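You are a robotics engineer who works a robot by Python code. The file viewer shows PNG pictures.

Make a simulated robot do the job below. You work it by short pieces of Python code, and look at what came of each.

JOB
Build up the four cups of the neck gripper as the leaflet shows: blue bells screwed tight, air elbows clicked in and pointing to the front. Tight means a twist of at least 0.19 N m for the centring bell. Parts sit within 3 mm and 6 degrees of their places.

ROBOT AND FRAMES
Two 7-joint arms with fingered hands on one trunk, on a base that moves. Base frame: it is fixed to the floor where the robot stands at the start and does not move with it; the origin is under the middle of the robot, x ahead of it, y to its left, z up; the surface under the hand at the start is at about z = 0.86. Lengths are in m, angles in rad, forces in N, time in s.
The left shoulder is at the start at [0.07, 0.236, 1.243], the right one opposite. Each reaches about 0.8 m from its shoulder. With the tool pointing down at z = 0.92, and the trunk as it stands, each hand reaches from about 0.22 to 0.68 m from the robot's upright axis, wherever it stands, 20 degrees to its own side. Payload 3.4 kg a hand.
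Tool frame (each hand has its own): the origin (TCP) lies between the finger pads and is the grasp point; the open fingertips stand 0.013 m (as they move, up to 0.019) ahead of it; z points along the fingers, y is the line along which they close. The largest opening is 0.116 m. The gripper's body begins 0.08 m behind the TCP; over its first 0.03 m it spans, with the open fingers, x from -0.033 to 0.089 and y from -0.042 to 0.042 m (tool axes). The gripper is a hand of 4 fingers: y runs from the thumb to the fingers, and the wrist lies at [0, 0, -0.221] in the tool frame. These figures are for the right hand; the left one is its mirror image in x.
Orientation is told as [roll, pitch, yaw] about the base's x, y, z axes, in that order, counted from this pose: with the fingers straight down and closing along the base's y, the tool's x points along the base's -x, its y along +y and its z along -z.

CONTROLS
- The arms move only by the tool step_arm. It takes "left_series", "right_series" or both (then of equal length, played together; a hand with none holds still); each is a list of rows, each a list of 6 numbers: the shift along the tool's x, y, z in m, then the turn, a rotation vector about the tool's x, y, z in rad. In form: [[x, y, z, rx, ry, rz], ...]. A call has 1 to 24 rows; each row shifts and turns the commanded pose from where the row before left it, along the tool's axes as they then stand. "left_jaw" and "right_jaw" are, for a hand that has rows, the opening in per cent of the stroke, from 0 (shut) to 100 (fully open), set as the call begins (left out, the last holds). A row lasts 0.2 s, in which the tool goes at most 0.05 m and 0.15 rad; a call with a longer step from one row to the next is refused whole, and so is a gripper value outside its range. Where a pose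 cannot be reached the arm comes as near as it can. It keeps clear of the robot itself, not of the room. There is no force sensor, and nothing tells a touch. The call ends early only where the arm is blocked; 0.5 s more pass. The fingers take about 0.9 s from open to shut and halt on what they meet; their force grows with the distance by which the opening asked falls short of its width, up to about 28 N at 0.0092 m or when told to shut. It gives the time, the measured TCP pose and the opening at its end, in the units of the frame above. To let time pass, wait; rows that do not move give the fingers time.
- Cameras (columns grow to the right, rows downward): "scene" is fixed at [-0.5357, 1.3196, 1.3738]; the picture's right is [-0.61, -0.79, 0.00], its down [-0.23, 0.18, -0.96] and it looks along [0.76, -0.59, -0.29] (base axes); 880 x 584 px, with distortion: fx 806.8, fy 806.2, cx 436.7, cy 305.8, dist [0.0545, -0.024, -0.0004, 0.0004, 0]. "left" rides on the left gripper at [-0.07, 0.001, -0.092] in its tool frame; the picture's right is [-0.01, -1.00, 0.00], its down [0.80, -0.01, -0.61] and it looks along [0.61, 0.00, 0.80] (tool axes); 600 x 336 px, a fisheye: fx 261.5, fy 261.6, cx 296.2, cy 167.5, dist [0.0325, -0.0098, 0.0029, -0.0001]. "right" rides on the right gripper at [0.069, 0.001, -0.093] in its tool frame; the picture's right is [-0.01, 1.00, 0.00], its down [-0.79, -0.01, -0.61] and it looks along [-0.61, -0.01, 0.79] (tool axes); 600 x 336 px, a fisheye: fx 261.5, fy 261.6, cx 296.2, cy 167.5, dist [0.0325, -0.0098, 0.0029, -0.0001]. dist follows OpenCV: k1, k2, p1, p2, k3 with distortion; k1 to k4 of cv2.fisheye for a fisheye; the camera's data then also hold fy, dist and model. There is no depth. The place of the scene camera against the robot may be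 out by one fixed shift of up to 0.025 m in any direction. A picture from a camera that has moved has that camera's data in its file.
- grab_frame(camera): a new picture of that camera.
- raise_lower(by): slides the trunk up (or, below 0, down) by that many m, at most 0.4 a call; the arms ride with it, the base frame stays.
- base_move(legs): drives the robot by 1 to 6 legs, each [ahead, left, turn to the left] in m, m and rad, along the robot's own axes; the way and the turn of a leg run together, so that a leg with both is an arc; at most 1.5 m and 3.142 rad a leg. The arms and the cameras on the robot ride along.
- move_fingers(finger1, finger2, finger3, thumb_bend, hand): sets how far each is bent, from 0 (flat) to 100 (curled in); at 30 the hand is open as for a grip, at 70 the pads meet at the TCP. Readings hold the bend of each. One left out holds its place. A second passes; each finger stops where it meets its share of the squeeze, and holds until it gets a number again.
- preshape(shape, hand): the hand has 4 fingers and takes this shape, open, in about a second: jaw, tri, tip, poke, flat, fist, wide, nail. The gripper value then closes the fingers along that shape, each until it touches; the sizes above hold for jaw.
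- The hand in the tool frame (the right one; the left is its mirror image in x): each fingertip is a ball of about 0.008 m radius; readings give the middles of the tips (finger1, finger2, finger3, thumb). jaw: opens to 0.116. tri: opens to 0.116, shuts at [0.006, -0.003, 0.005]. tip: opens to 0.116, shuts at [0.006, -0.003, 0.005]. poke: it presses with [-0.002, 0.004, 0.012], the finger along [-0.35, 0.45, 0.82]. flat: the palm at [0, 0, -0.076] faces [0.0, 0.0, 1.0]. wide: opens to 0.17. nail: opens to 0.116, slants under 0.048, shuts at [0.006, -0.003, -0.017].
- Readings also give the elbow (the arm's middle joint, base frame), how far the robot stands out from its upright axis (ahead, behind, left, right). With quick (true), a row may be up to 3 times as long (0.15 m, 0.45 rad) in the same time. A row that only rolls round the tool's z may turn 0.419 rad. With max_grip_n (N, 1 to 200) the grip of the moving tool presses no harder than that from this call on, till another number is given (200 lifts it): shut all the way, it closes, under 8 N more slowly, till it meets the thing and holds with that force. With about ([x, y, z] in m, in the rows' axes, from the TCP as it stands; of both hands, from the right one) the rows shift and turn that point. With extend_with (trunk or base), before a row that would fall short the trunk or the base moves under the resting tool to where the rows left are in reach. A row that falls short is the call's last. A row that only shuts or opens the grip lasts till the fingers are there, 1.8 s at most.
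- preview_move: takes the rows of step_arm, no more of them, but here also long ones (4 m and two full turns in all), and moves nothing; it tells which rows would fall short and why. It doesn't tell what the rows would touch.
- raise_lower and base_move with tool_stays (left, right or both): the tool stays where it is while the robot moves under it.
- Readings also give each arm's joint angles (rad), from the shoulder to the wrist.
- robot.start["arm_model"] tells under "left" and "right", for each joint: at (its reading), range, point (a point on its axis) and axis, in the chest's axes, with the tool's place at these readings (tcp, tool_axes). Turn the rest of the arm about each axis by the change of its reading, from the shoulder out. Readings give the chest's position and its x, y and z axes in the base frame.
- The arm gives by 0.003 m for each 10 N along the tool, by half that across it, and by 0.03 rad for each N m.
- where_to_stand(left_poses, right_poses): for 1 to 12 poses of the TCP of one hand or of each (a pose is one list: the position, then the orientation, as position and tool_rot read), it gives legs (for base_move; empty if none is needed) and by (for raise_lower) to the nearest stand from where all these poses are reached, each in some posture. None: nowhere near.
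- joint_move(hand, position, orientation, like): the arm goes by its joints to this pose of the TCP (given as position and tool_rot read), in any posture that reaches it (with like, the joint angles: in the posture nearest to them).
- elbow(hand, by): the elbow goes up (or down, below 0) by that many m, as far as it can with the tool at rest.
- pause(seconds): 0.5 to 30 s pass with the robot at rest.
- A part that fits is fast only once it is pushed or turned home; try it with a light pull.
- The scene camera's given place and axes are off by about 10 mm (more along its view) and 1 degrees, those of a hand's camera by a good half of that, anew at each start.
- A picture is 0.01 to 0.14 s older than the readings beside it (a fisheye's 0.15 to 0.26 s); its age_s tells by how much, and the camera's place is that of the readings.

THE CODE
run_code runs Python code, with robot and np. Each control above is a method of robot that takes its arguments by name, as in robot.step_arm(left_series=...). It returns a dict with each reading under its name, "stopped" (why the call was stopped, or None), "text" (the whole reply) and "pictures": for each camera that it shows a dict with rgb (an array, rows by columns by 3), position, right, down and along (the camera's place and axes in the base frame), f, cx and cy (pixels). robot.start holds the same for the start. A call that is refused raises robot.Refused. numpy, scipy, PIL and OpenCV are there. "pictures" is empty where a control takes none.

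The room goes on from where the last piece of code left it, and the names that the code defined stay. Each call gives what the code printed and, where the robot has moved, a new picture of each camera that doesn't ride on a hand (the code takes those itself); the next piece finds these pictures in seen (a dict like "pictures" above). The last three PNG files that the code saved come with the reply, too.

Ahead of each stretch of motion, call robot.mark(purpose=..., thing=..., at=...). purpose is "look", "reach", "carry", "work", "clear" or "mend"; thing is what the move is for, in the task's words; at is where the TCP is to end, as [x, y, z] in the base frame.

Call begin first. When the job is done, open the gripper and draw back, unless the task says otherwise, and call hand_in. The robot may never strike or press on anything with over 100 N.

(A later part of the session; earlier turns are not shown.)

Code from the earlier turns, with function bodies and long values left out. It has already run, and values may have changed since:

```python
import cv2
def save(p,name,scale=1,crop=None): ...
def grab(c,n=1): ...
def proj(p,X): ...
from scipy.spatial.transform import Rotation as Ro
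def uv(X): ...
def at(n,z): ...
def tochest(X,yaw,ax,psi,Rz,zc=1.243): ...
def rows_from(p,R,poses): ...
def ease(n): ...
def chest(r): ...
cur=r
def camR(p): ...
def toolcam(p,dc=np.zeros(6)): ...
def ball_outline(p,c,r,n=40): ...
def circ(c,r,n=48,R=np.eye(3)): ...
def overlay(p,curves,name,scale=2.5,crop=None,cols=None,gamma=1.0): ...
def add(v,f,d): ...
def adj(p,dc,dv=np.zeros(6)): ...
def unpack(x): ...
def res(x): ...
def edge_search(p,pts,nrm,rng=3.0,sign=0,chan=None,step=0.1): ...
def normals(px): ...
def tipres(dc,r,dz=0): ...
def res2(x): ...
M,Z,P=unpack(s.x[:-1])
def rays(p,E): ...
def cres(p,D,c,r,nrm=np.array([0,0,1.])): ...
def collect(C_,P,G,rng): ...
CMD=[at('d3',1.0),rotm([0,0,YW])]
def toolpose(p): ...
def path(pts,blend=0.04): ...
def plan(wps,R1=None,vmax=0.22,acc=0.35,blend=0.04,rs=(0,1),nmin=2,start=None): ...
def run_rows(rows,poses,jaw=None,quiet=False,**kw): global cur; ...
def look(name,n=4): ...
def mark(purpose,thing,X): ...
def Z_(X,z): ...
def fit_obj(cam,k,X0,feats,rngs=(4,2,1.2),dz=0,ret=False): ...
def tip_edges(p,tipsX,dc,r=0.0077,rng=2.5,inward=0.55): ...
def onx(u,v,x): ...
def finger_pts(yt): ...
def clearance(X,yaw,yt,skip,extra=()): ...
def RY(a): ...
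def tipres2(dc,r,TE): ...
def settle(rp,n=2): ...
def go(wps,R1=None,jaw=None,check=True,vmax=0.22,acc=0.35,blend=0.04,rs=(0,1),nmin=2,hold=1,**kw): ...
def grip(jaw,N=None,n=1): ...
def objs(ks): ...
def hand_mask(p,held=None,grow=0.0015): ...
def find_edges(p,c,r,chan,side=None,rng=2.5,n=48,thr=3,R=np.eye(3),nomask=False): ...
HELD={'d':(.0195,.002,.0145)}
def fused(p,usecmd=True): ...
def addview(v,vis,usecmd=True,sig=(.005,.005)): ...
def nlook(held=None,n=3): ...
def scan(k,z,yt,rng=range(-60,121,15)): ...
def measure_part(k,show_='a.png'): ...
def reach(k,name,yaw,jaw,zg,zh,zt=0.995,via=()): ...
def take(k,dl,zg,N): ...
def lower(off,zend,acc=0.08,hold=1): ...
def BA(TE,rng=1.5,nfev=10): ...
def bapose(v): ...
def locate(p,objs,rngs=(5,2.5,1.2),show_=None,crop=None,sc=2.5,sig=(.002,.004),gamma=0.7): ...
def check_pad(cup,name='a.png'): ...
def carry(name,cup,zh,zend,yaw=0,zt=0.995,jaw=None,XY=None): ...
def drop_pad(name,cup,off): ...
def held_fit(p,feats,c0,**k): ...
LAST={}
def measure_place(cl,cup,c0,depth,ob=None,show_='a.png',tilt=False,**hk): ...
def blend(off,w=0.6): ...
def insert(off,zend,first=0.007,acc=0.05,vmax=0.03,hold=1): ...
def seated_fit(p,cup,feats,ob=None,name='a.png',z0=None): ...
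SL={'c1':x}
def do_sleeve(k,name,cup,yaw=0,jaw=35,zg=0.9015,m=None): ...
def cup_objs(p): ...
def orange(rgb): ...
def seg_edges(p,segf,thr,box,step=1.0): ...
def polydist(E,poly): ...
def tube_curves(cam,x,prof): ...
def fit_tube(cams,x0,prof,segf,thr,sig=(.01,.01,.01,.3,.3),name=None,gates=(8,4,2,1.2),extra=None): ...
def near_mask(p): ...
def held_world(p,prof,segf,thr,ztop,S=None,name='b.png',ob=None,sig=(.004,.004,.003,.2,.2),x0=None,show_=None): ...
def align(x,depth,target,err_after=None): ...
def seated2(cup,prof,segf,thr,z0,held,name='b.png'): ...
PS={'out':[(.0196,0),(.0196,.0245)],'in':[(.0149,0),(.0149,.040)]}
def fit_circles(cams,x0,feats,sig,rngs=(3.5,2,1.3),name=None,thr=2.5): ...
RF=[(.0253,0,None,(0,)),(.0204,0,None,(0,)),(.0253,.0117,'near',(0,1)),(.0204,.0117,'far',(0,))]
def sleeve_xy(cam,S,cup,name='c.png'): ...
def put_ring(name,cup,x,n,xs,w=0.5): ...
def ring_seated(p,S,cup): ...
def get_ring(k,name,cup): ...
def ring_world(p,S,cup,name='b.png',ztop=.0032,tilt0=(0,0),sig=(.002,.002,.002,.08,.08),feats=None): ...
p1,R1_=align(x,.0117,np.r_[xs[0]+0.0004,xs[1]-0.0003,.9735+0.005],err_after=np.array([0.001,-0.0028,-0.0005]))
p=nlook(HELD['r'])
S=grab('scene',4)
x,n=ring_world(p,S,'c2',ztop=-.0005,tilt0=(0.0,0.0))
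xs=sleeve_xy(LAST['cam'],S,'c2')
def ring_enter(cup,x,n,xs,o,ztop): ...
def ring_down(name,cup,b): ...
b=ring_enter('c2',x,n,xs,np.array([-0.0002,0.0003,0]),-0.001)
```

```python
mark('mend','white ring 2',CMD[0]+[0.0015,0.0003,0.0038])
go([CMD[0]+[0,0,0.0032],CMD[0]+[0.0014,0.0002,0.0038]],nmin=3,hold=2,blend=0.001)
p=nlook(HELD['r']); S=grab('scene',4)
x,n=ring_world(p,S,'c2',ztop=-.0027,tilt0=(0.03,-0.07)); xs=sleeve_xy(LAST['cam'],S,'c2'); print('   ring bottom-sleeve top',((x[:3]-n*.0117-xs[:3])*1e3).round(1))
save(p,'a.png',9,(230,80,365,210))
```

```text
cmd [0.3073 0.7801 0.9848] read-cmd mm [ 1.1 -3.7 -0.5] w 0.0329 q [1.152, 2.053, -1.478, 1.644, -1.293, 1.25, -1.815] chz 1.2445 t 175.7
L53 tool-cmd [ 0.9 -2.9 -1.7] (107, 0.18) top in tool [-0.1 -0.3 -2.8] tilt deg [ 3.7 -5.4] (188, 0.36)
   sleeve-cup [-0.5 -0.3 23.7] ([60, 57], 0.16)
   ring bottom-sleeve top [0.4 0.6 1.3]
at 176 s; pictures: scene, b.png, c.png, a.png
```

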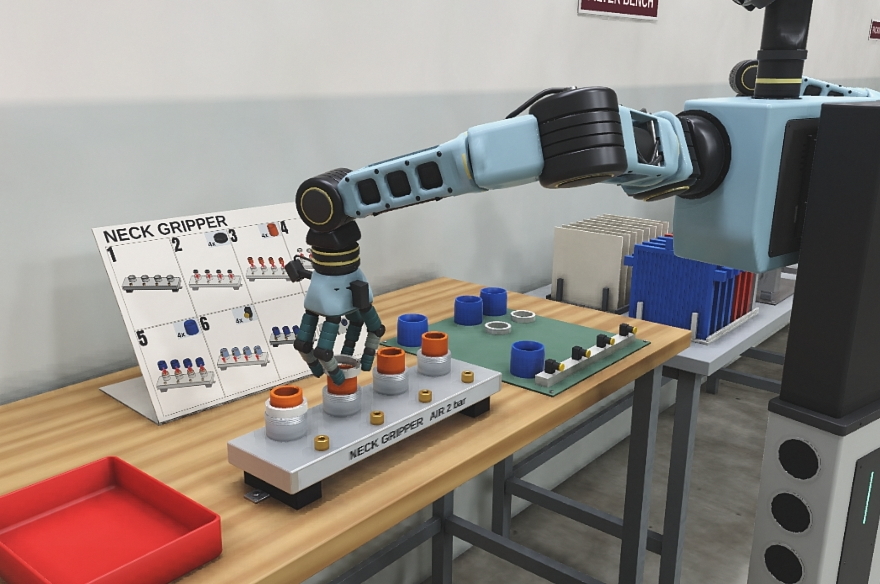

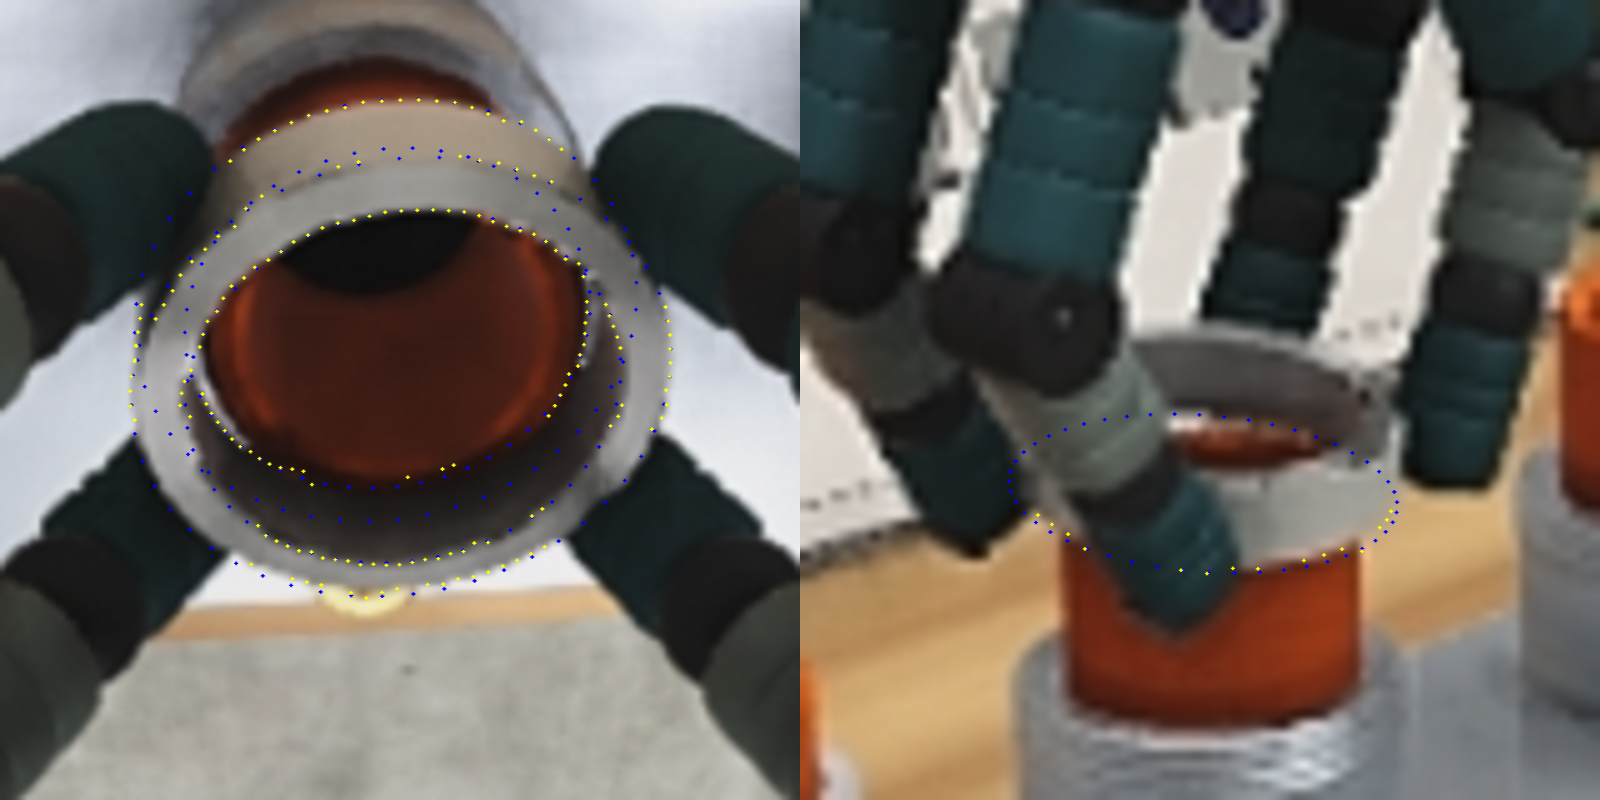

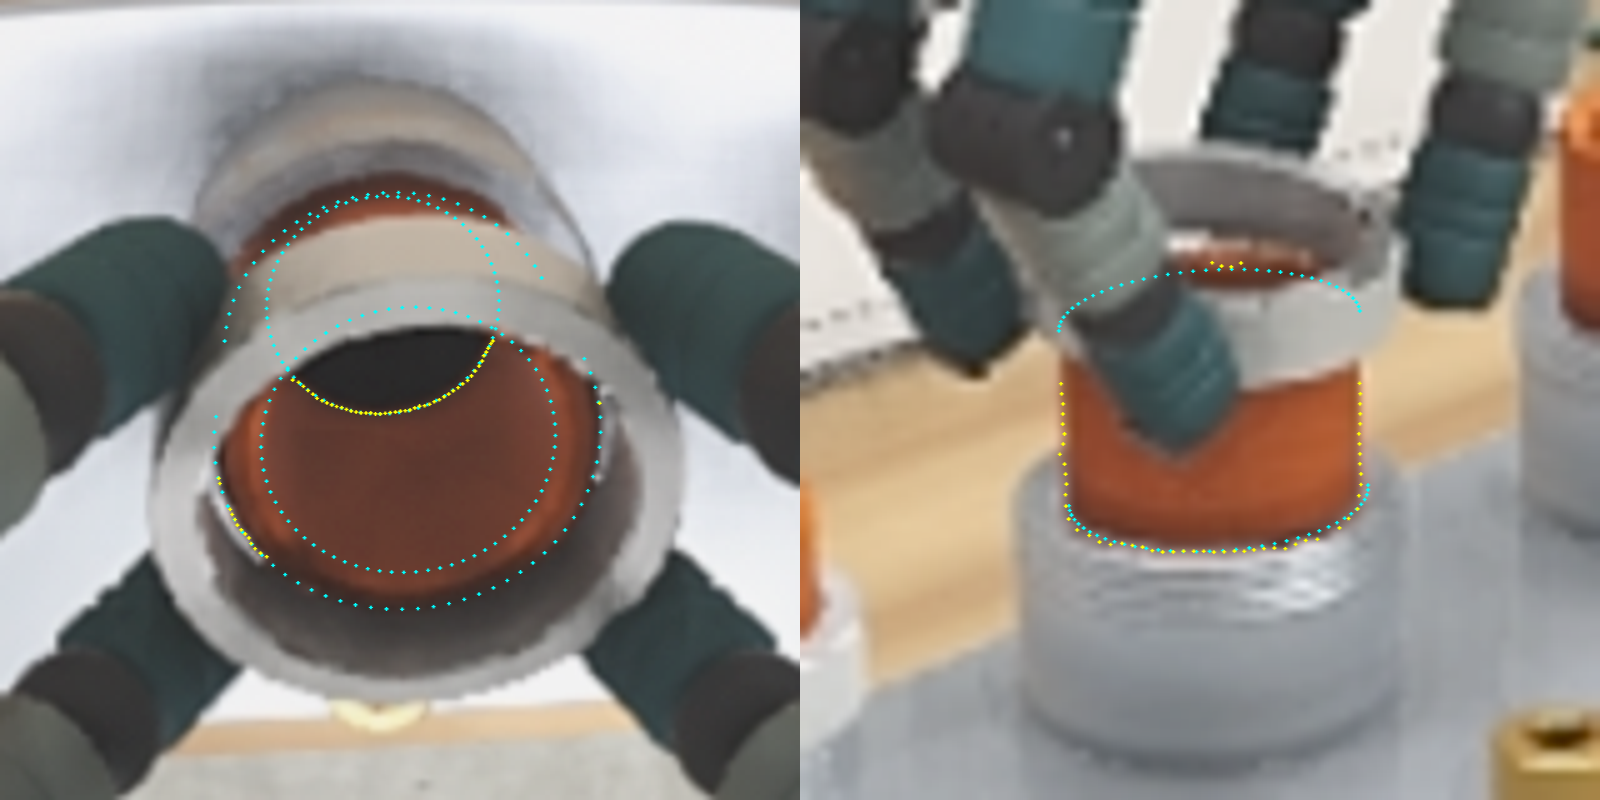

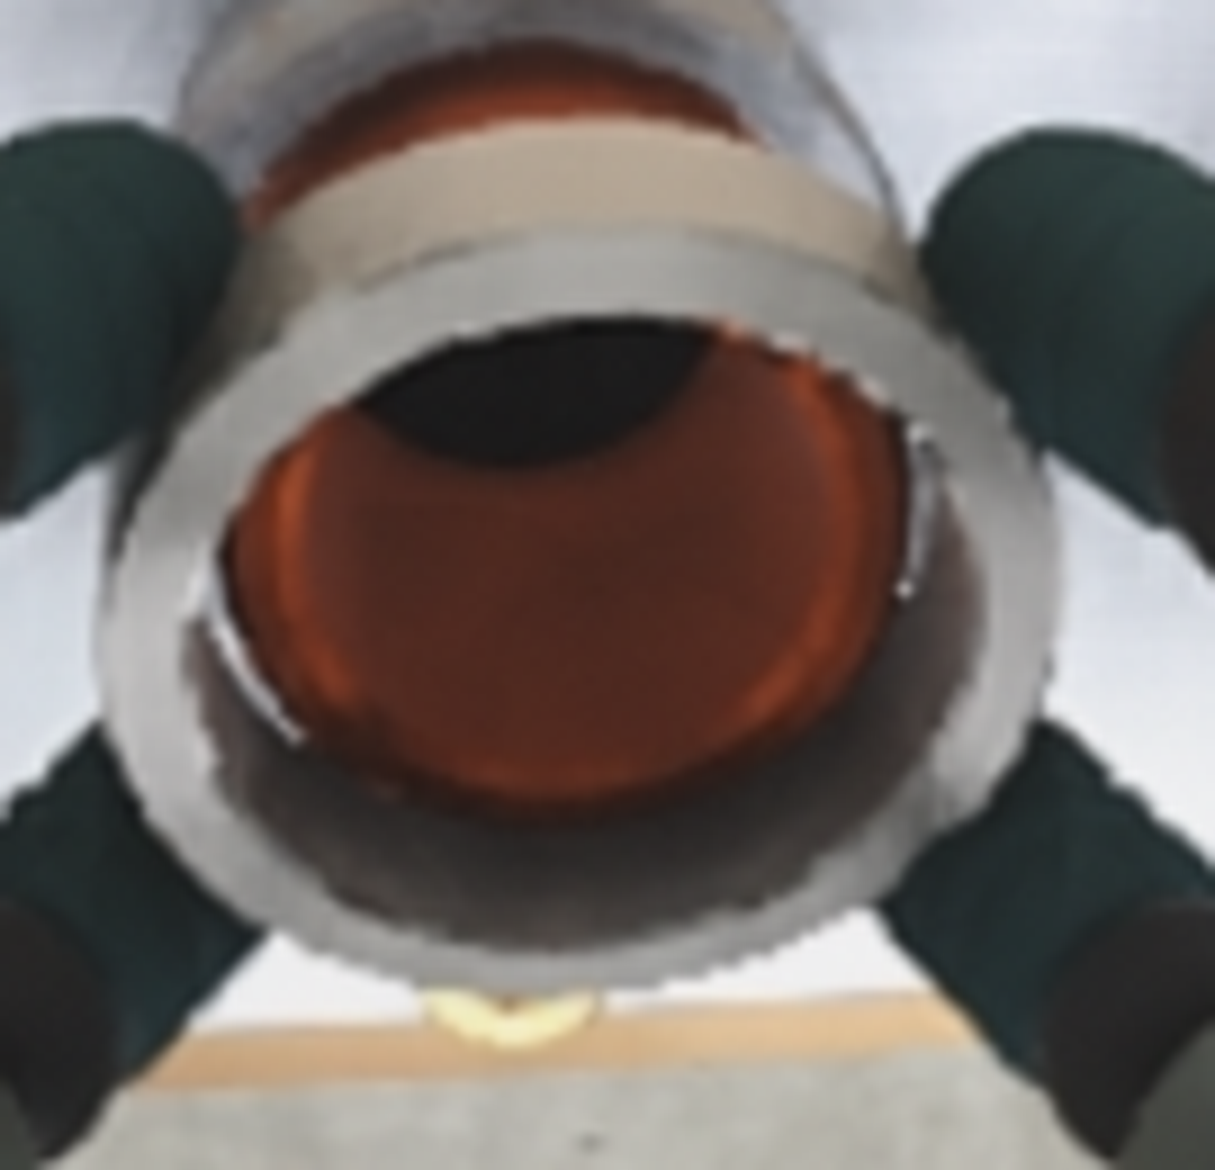

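```python
b=x[:3]-n*.0117
tp,R=LAST['tp'],LAST['R']; e=LAST['err']; rv=np.r_[x[3],x[4],0]*0.9; poses=[]
for s_ in ease(7):
    Rc=Ro.from_rotvec(-rv*s_).as_matrix(); poses.append((b+np.array([0.0002,0.0001,-0.0052])*s_+Rc@(tp-b)-e,Rc@CMD[1]))
rows=rows_from(CMD[0],CMD[1],poses); run_rows(*settle((rows,poses),1))
p=nlook(HELD['r']); S=grab('scene',4)
x,n=ring_world(p,S,'c2',ztop=-.0027,tilt0=(0.0,0.0)); b=x[:3]-n*.0117; print('   ring bottom-cup',((b-P['c2'])*1e3).round(1))
```

```text
cmd [0.3083 0.7807 0.9797] read-cmd mm [ 1.4 -2.2 -0.5] w 0.0325 q [1.126, 1.963, -1.456, 1.531, -1.269, 1.356, -1.833] chz 1.2446 t 177.9
L54 tool-cmd [ 1.2 -2.2 -0.7] (110, 0.17) top in tool [-0.2 -0.4 -2.9] tilt deg [-1.2  1. ] (189, 0.32)
   ring bottom-cup [ 0.2  0.7 20.9]
at 178 s; pictures: scene, b.png
```

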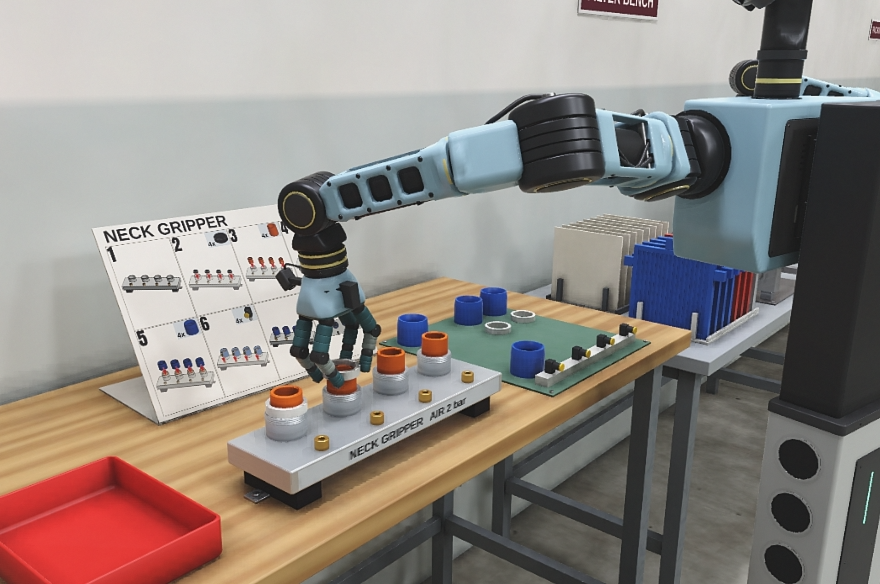

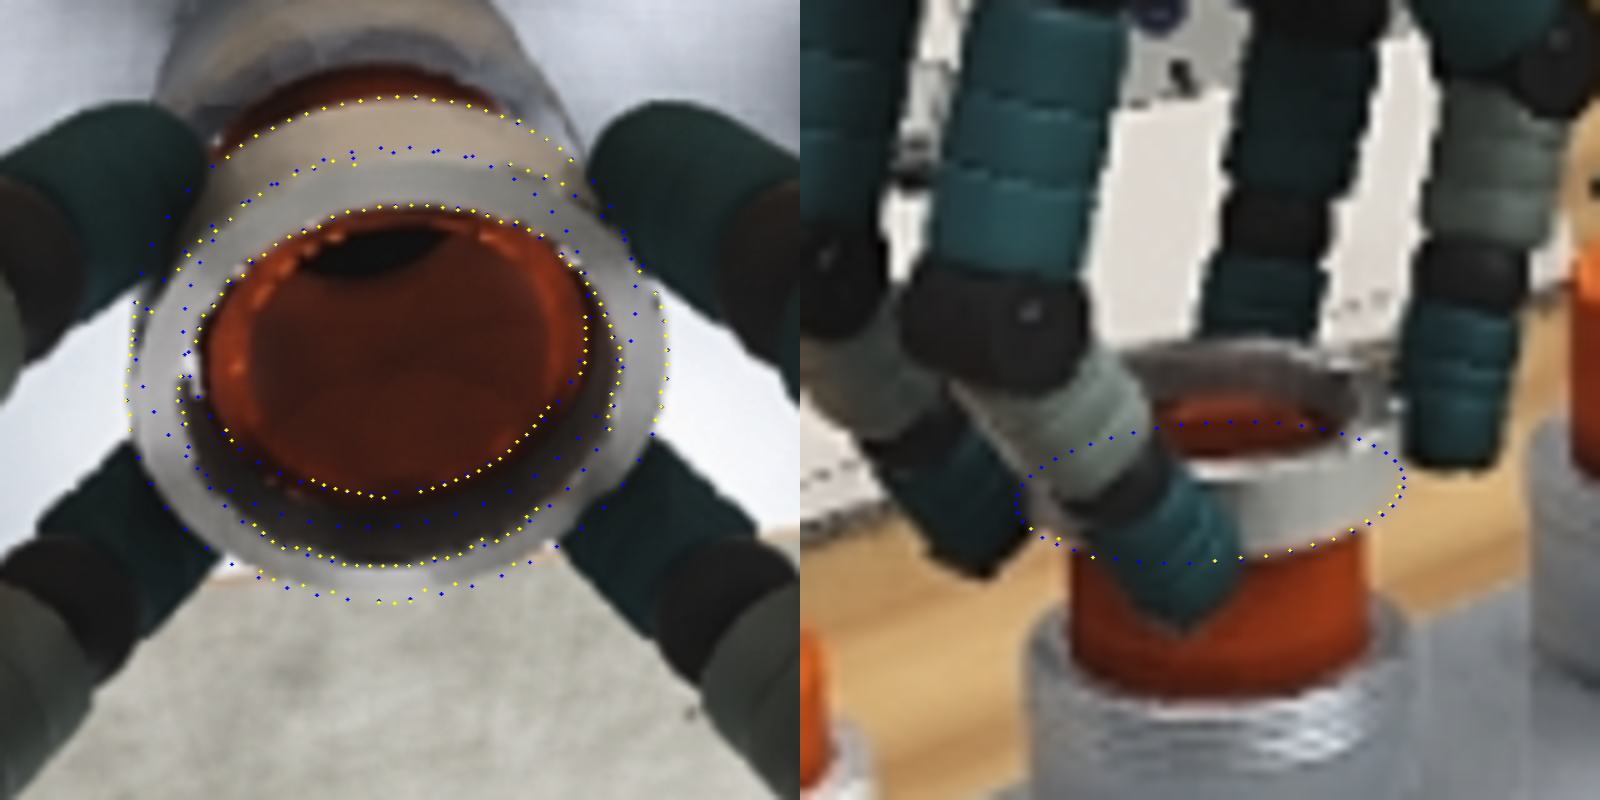

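```python
mark('carry','white ring 2',CMD[0]-[0,0,0.018])
go([CMD[0]+[-0.0002,-0.0002,-0.018]],acc=0.05,vmax=0.025,hold=0)
assert cur['left_position'][2]-CMD[0][2]<0.004
mark('clear','white ring 2',CMD[0]+[0,0,0.04]); grip(48)
p=nlook((.026,-.012,.014)); S=grab('scene',3); save(p,'a.png',5,(190,50,410,250)); ring_seated(p,S,'c2'); save(S,'s.png',10,(295,345,390,425))
```

```text
cmd [0.3081 0.7805 0.9617] read-cmd mm [ 1.6 -2.4 -2.2] w 0.0329 q [1.112, 1.946, -1.501, 1.525, -1.264, 1.295, -1.838] chz 1.2446 t 180.0
cmd [0.3081 0.7805 0.9617] read-cmd mm [ 1.3 -2.9 -2.4] w 0.0557 q [1.112, 1.946, -1.501, 1.527, -1.262, 1.295, -1.838] chz 1.2445 t 181.1
  tips [[-0.019, 0.036, 0.0044], [0.019, 0.0358, 0.005], [0.0183, -0.0364, 0.0055], [-0.0195, -0.0358, 0.0047]] [51.0, 51.0, 51.0, 51.0]
   ring off [-0.1 -0.5] top 0.9610 (79, 0.15) tool-cmd [ 0.7 -3.7 -2.2]
at 181 s; pictures: scene, a.png, c.png, s.png
```

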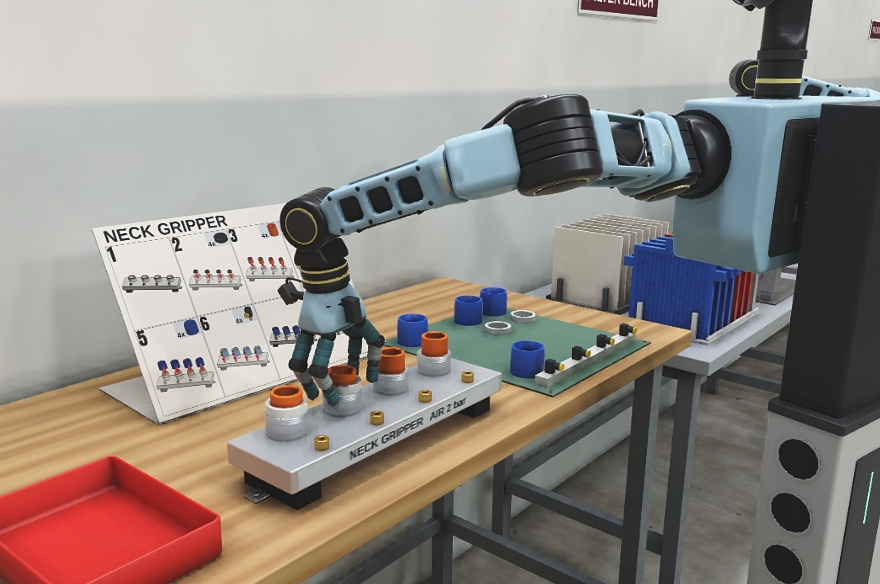

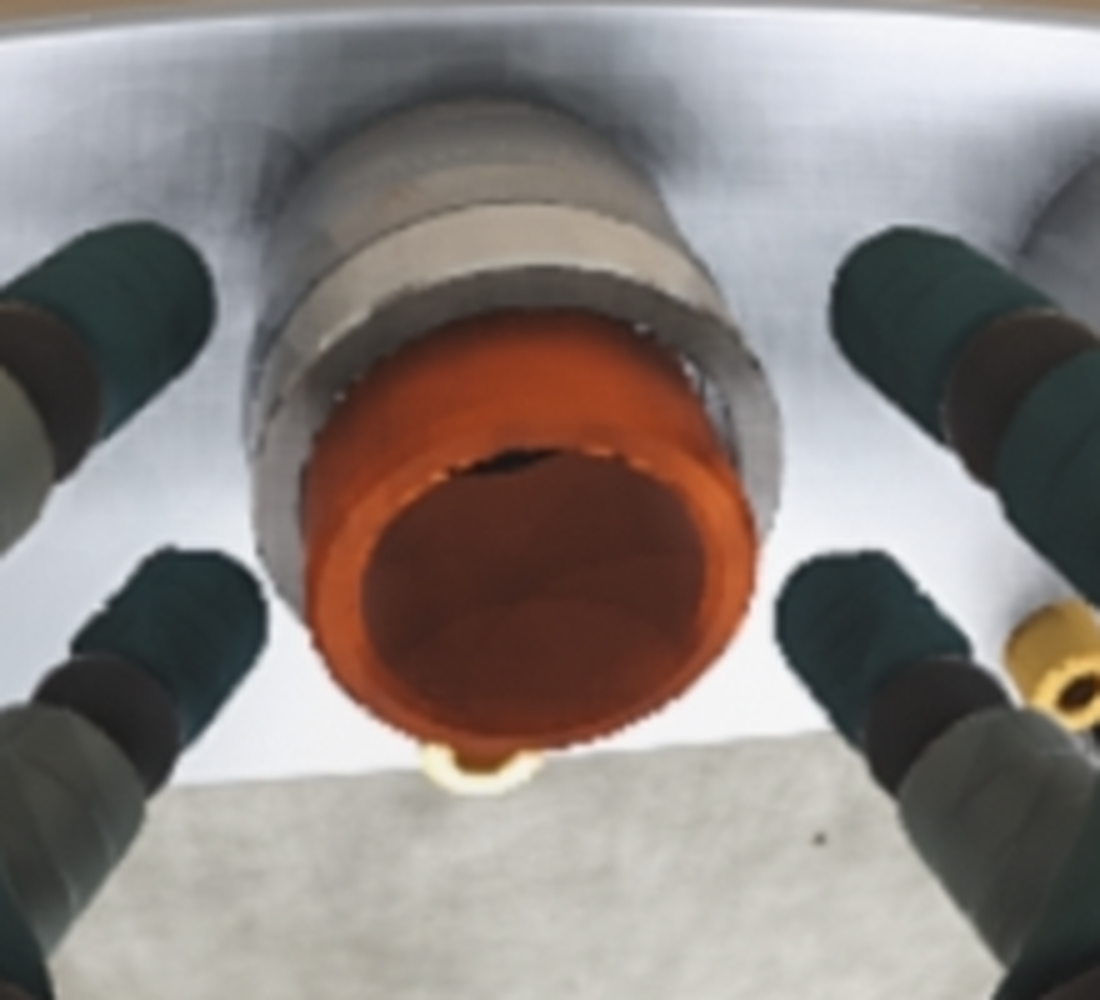

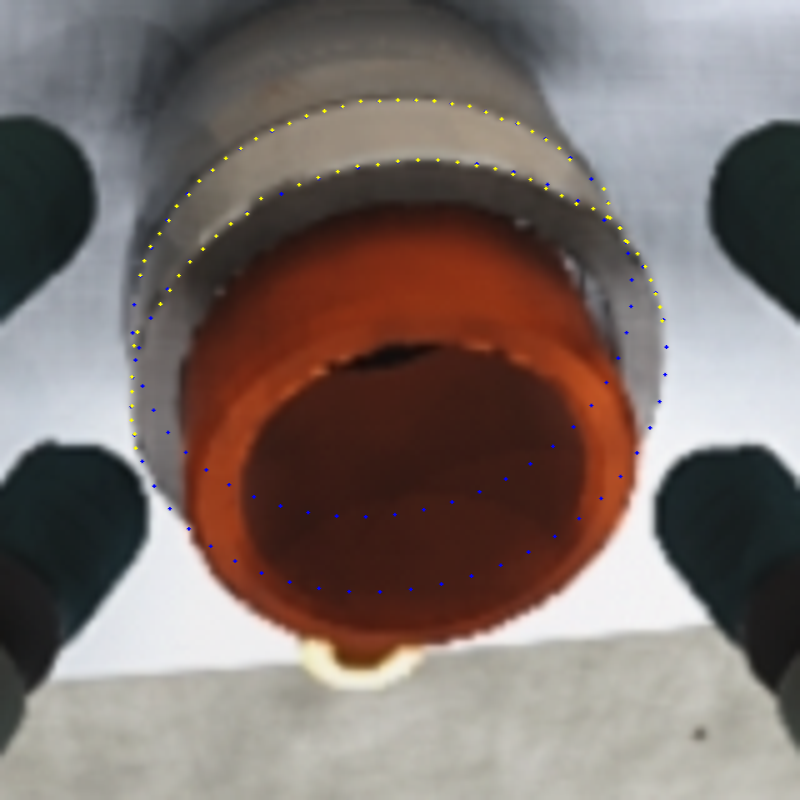

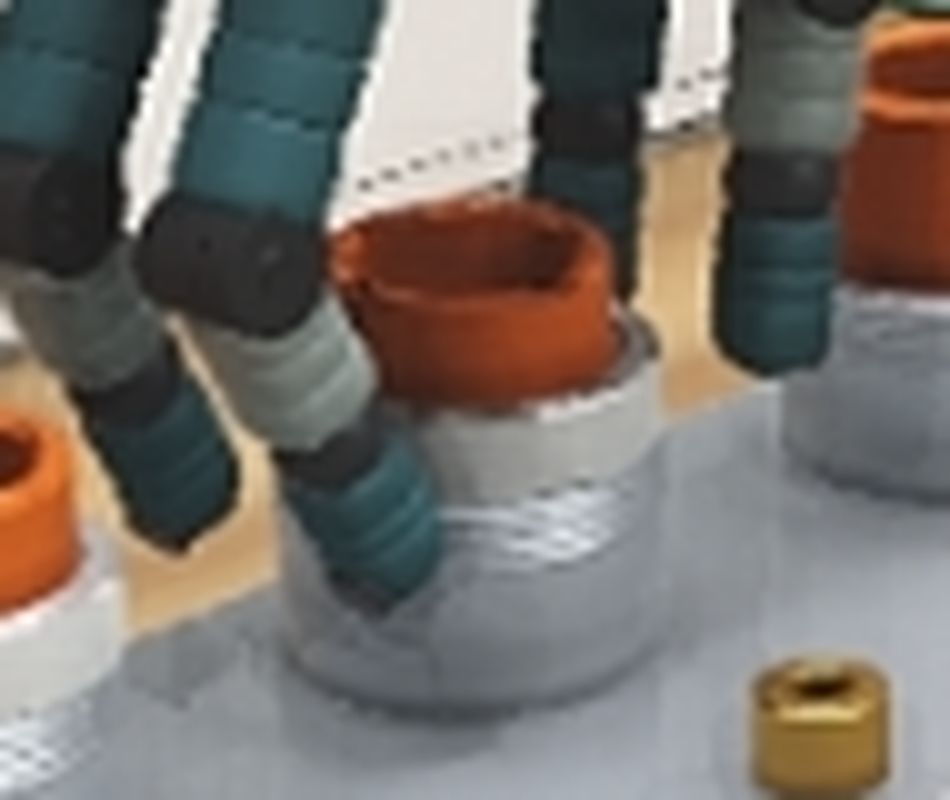

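```python
CMD[0]=CMD[0]+np.array([0.0008,-0.0026,-0.0014]); BIAS=np.zeros(3)
def get_ring(k,name,cup):
    m=reach(k,name,0,46,0.8778,0.925,zt=1.018)
    assert m[1]>40 and m[2]<0.35 and np.linalg.norm(m[0])<0.006
    take(k,m[0]*0.8,0.8773,3.5)
    assert 0.028<cur['left_grip_width']<0.045
    carry(name,cup,0.9945,0.964,zt=1.018,XY=np.r_[SL[cup][:2],0]-BIAS)
    return ring_meas(cup)
def ring_meas(cup,ztop=.002):
    p=nlook(HELD['r']); S=grab('scene',4)
    x,n=ring_world(p,S,cup,ztop=ztop); xs=sleeve_xy(LAST['cam'],S,cup); off=x[:3]-n*.0117-xs[:3]; print('   ring bottom-sleeve top',(off*1e3).round(1)); return x,n,xs,off
x,n,xs,off=get_ring('r3','white ring 3','c3')
```

```text
cmd [0.5596 0.2728 0.925 ] read-cmd mm [1.2 1.8 0.5] w 0.0529 q [1.192, 0.548, -1.36, 1.552, -1.895, 1.567, -0.386] chz 1.2423 t 186.0
L56 r3 seen-model mm [-1.5  0. ] seen-tool [-2.1 -1.5] n 96 med 0.2
cmd [0.5579 0.2715 0.8773] read-cmd mm [-0.1 -0.4  0.4] w 0.0529 q [1.127, 0.518, -1.403, 1.487, -1.95, 1.478, -0.403] chz 1.2423 t 187.6
cmd [0.5579 0.2715 0.8773] read-cmd mm [0.3 0.5 1.2] w 0.0342 q [1.127, 0.518, -1.401, 1.487, -1.948, 1.478, -0.403] chz 1.2427 t 188.8
  tips [[-0.0185, 0.0267, 0.004], [0.0185, 0.0262, 0.005], [0.0195, -0.0267, 0.0046], [-0.0186, -0.0257, 0.005]] [57.0, 57.0, 57.0, 58.0]
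cmd [0.3294 0.6851 0.9945] read-cmd mm [0.5 1.6 0.9] w 0.0341 q [1.143, 2.068, -1.386, 2.026, -1.475, 1.307, -1.391] chz 1.2443 t 193.5
  tips [[-0.0185, 0.0267, 0.004], [0.019, 0.0251, 0.0047], [0.0187, -0.0215, 0.004], [-0.0187, -0.0241, 0.0035]]
L57 tool-cmd [-0.1  0.9  0.3] (98, 0.14) top in tool [-1.1  1.6  1.8] tilt deg [-0.4  0.8] (219, 0.28)
   sleeve-cup [-0.2 -0.3 23.6] ([85, 58], 0.3)
   ring bottom-sleeve top [0.7 2.8 8.5]
at 194 s; pictures: scene, a.png, b.png, c.png
```

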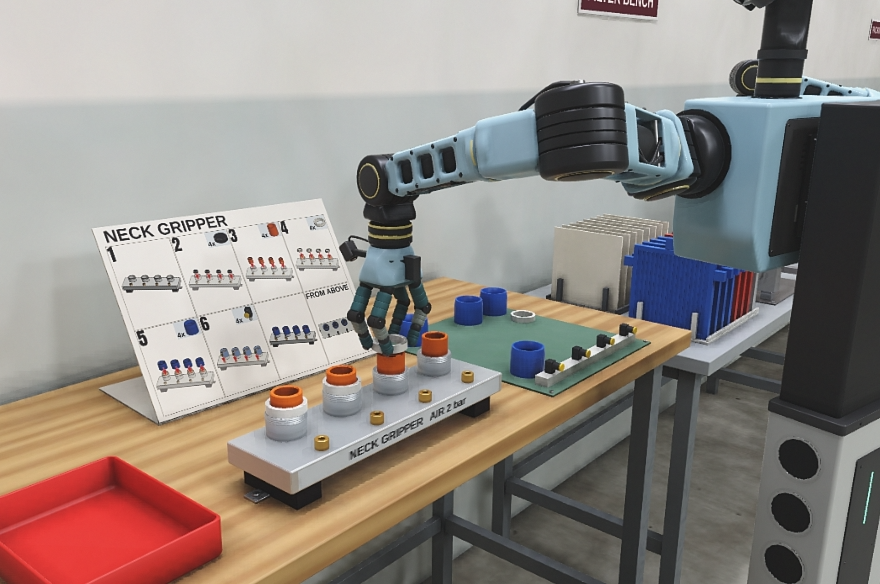

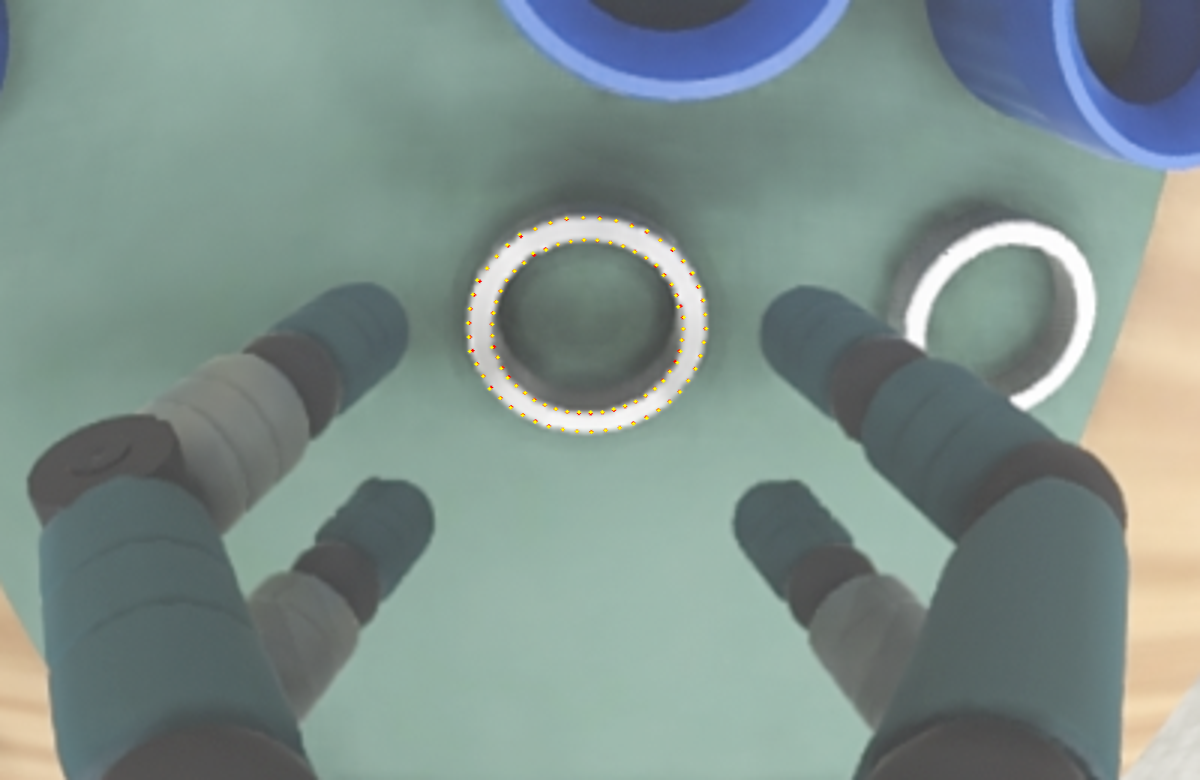

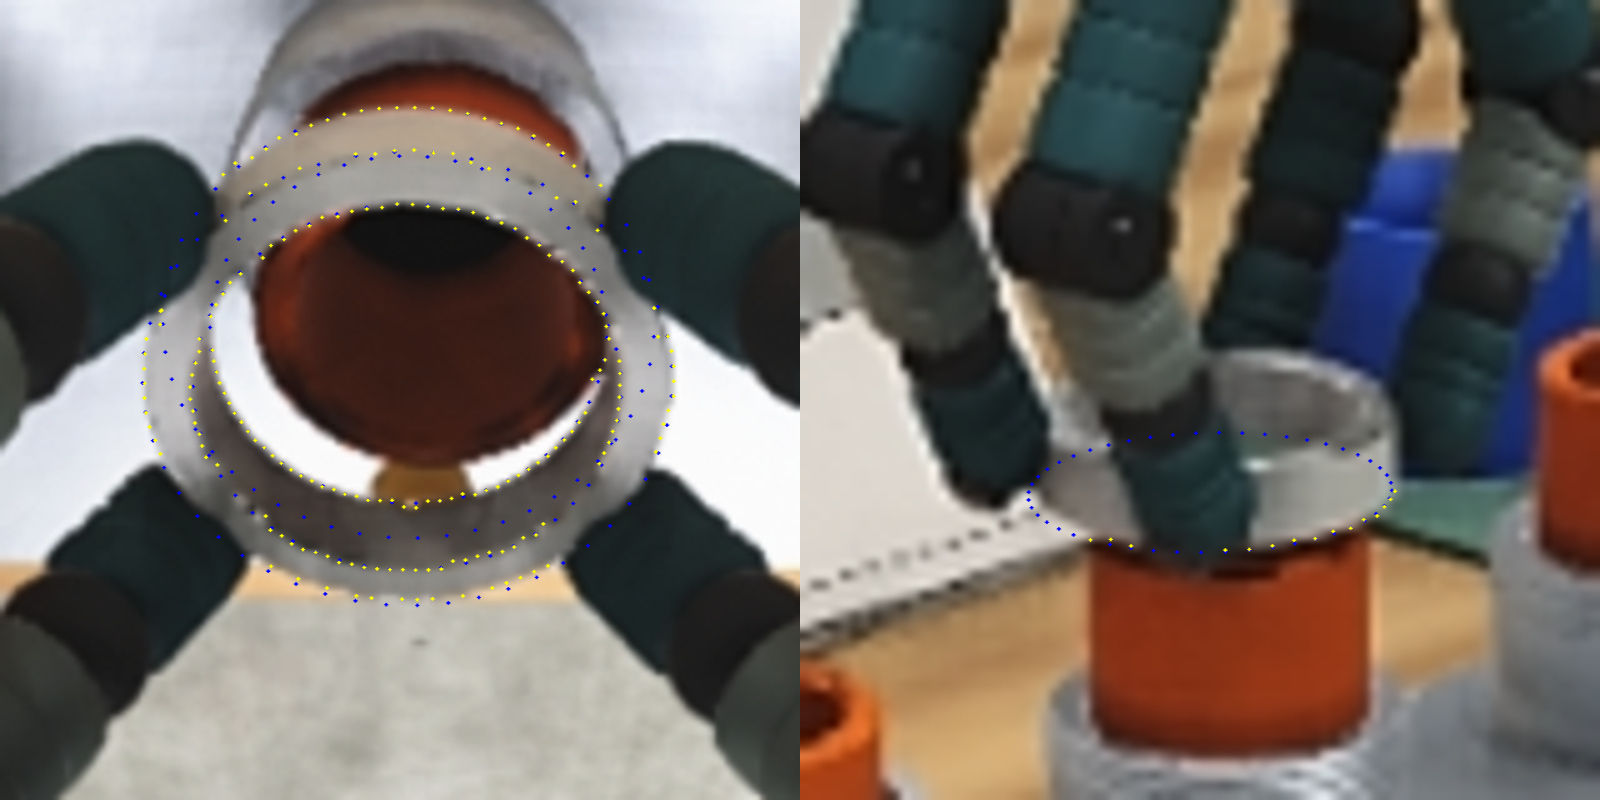

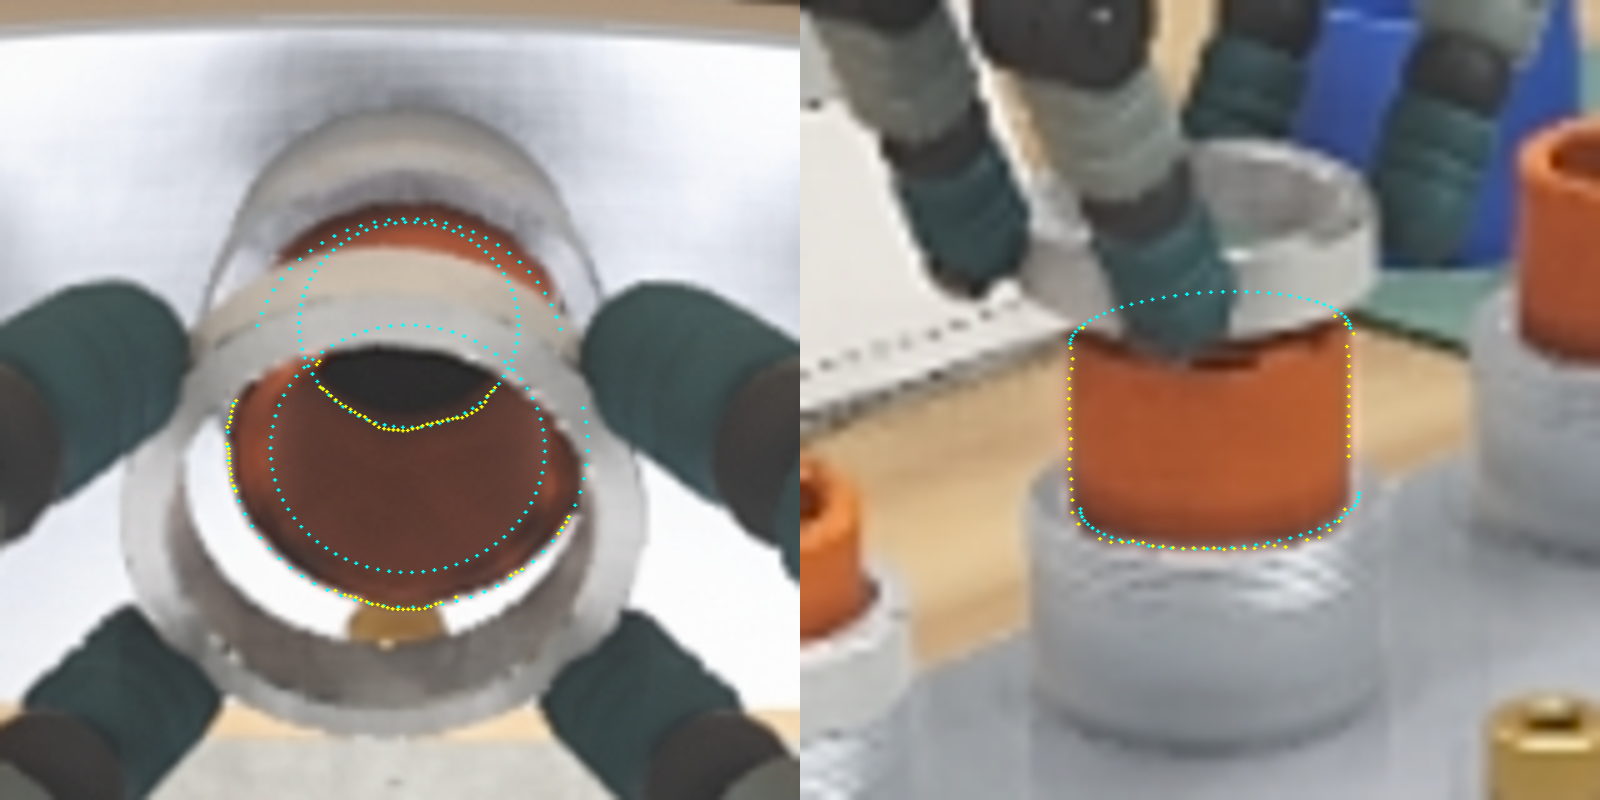

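```python
def sleeve_xy(cam,S,cup,name='c.png'):
    cam=dict(cam); m=np.zeros(cam['rgb'].shape[:2],np.uint8); x=LAST['x']; Rr=Ro.from_rotvec([x[3],x[4],0]).as_matrix()
    a=proj(cam,circ(x[:3],.0198,48,Rr)); b=proj(cam,circ(x[:3]-Rr[:,2]*.0117,.0200,48,Rr)); ma=np.zeros_like(m); mb=np.zeros_like(m)
    cv2.fillPoly(ma,[np.round(a).astype(np.int32)],1); cv2.fillPoly(mb,[np.round(b).astype(np.int32)],1); cam['fmask']=1-(ma&mb)
    seg=lambda rgb: orange(rgb)+(0.07 if rgb.shape[1]==600 else 0)
    xs,i2=fit_tube([(cam,0.4),(adj(S,M['S']),0.5)],np.r_[SL[cup][:2],.9737,0,0],PS,seg,0.22,(.0004,.0004,.0002,.004,.004),name=name,gates=(3,2,1.2)); print('   sleeve-cup',((xs[:3]-P[cup])*1e3).round(1),i2); return xs
AIM=np.array([0.0003,0.0,0.0033])
def fine(off):
    d=AIM-off; go([CMD[0]+d*[1,1,0.45],CMD[0]+d],acc=0.04,blend=0.002,hold=2,nmin=3)
fine(off); x,n,xs,off=ring_meas('c3')
if np.linalg.norm((off-AIM)[:2])<0.0006:
    b=ring_enter('c3',x,n,xs,(off-AIM)*0.7,0.002); ring_down('white ring 3','c3',b)
```

```text
cmd [0.329  0.6823 0.9893] read-cmd mm [-0.3  0.3  0.8] w 0.0341 q [1.136, 2.066, -1.398, 2.035, -1.484, 1.29, -1.382] chz 1.2443 t 194.8
L58 tool-cmd [ 0.4 -0.4  0.6] (90, 0.15) top in tool [-1.1  1.6  1.9] tilt deg [-0.6  0.6] (224, 0.28)
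   sleeve-cup [-0.1 -0.6 23.9] ([107, 51], 0.19)
   ring bottom-sleeve top [ 0.7 -1.   3.2]
at 195 s; pictures: scene, b.png, c.png
```

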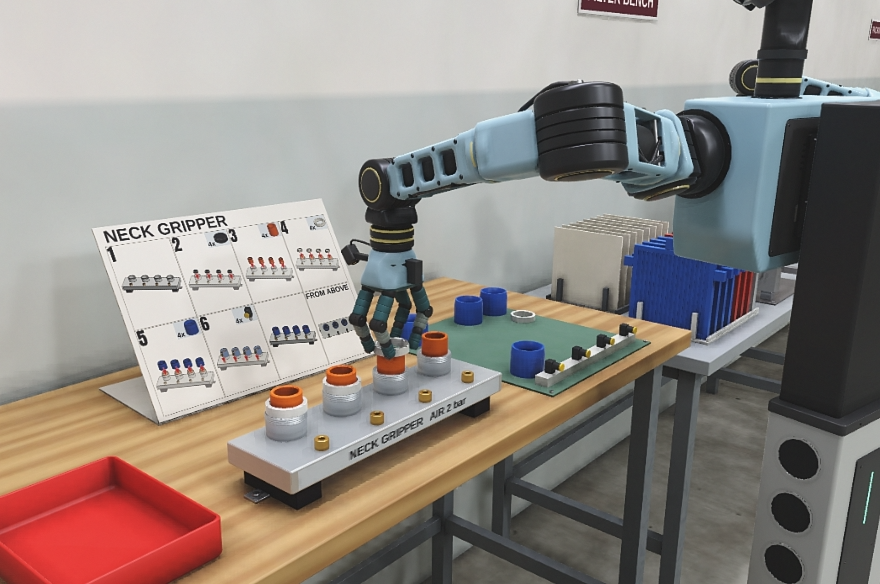

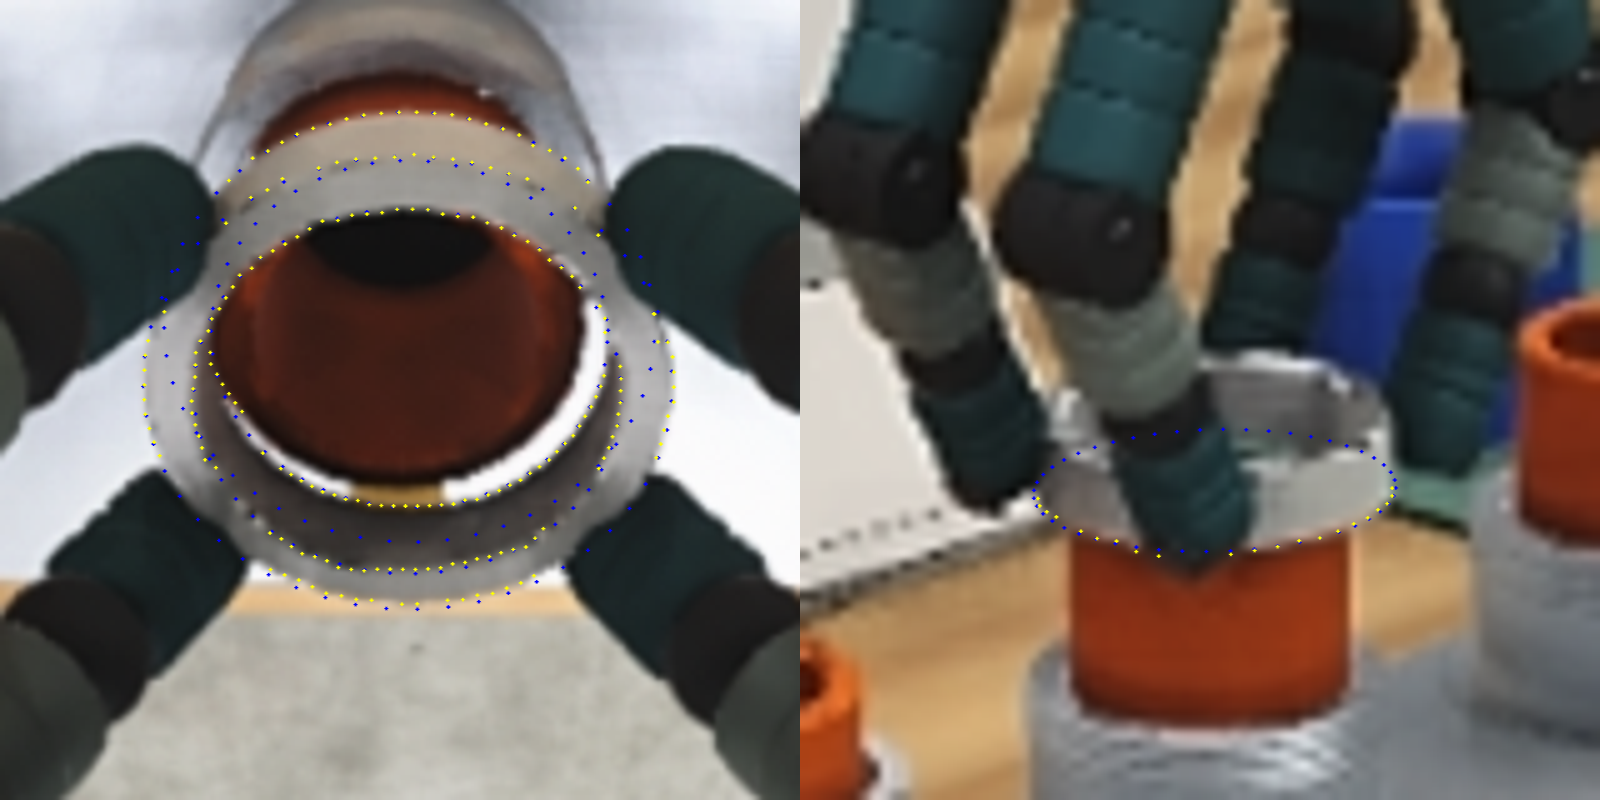

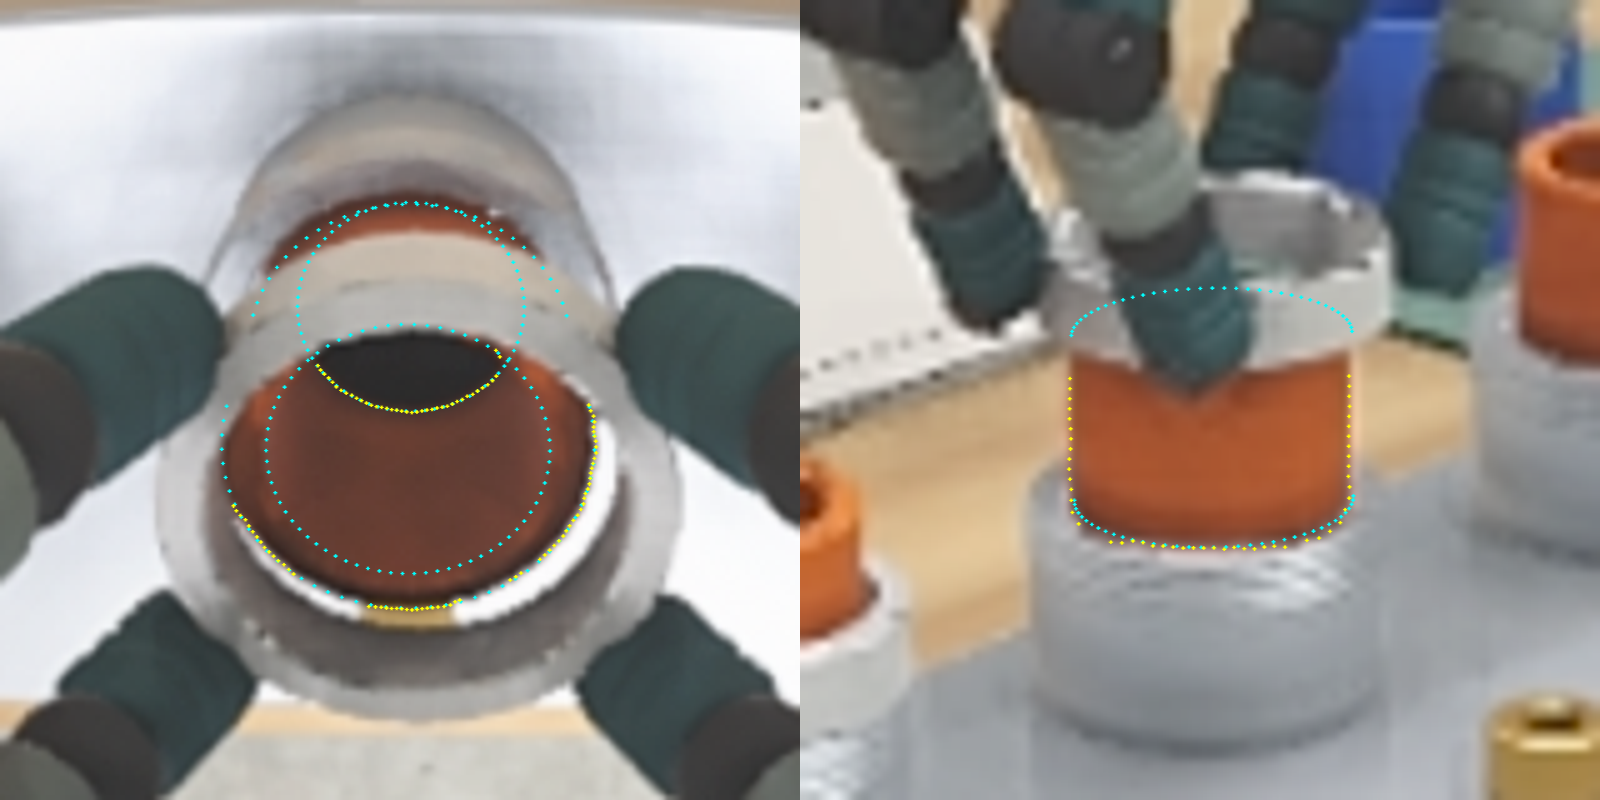

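```python
AIM=np.array([0.0003,0.0,0.0026])
fine(off); x,n,xs,off=ring_meas('c3')
if np.linalg.norm((off-AIM)[:2])<0.0006:
    b=ring_enter('c3',x,n,xs,(off-AIM)*0.5,0.002); ring_down('white ring 3','c3',b)
```

```text
cmd [0.3286 0.6834 0.9888] read-cmd mm [-0.2  1.   0.6] w 0.0341 q [1.134, 2.066, -1.401, 2.03, -1.484, 1.286, -1.386] chz 1.2443 t 195.9
L59 tool-cmd [0.2 0.  0.6] (87, 0.2) top in tool [-0.8  1.6  2.5] tilt deg [-1.5  0. ] (217, 0.34)
   sleeve-cup [-0.6  0.4 24.3] ([104, 49], 0.14)
   ring bottom-sleeve top [ 0.5 -0.9  1.6]
at 196 s; pictures: scene, b.png, c.png
```

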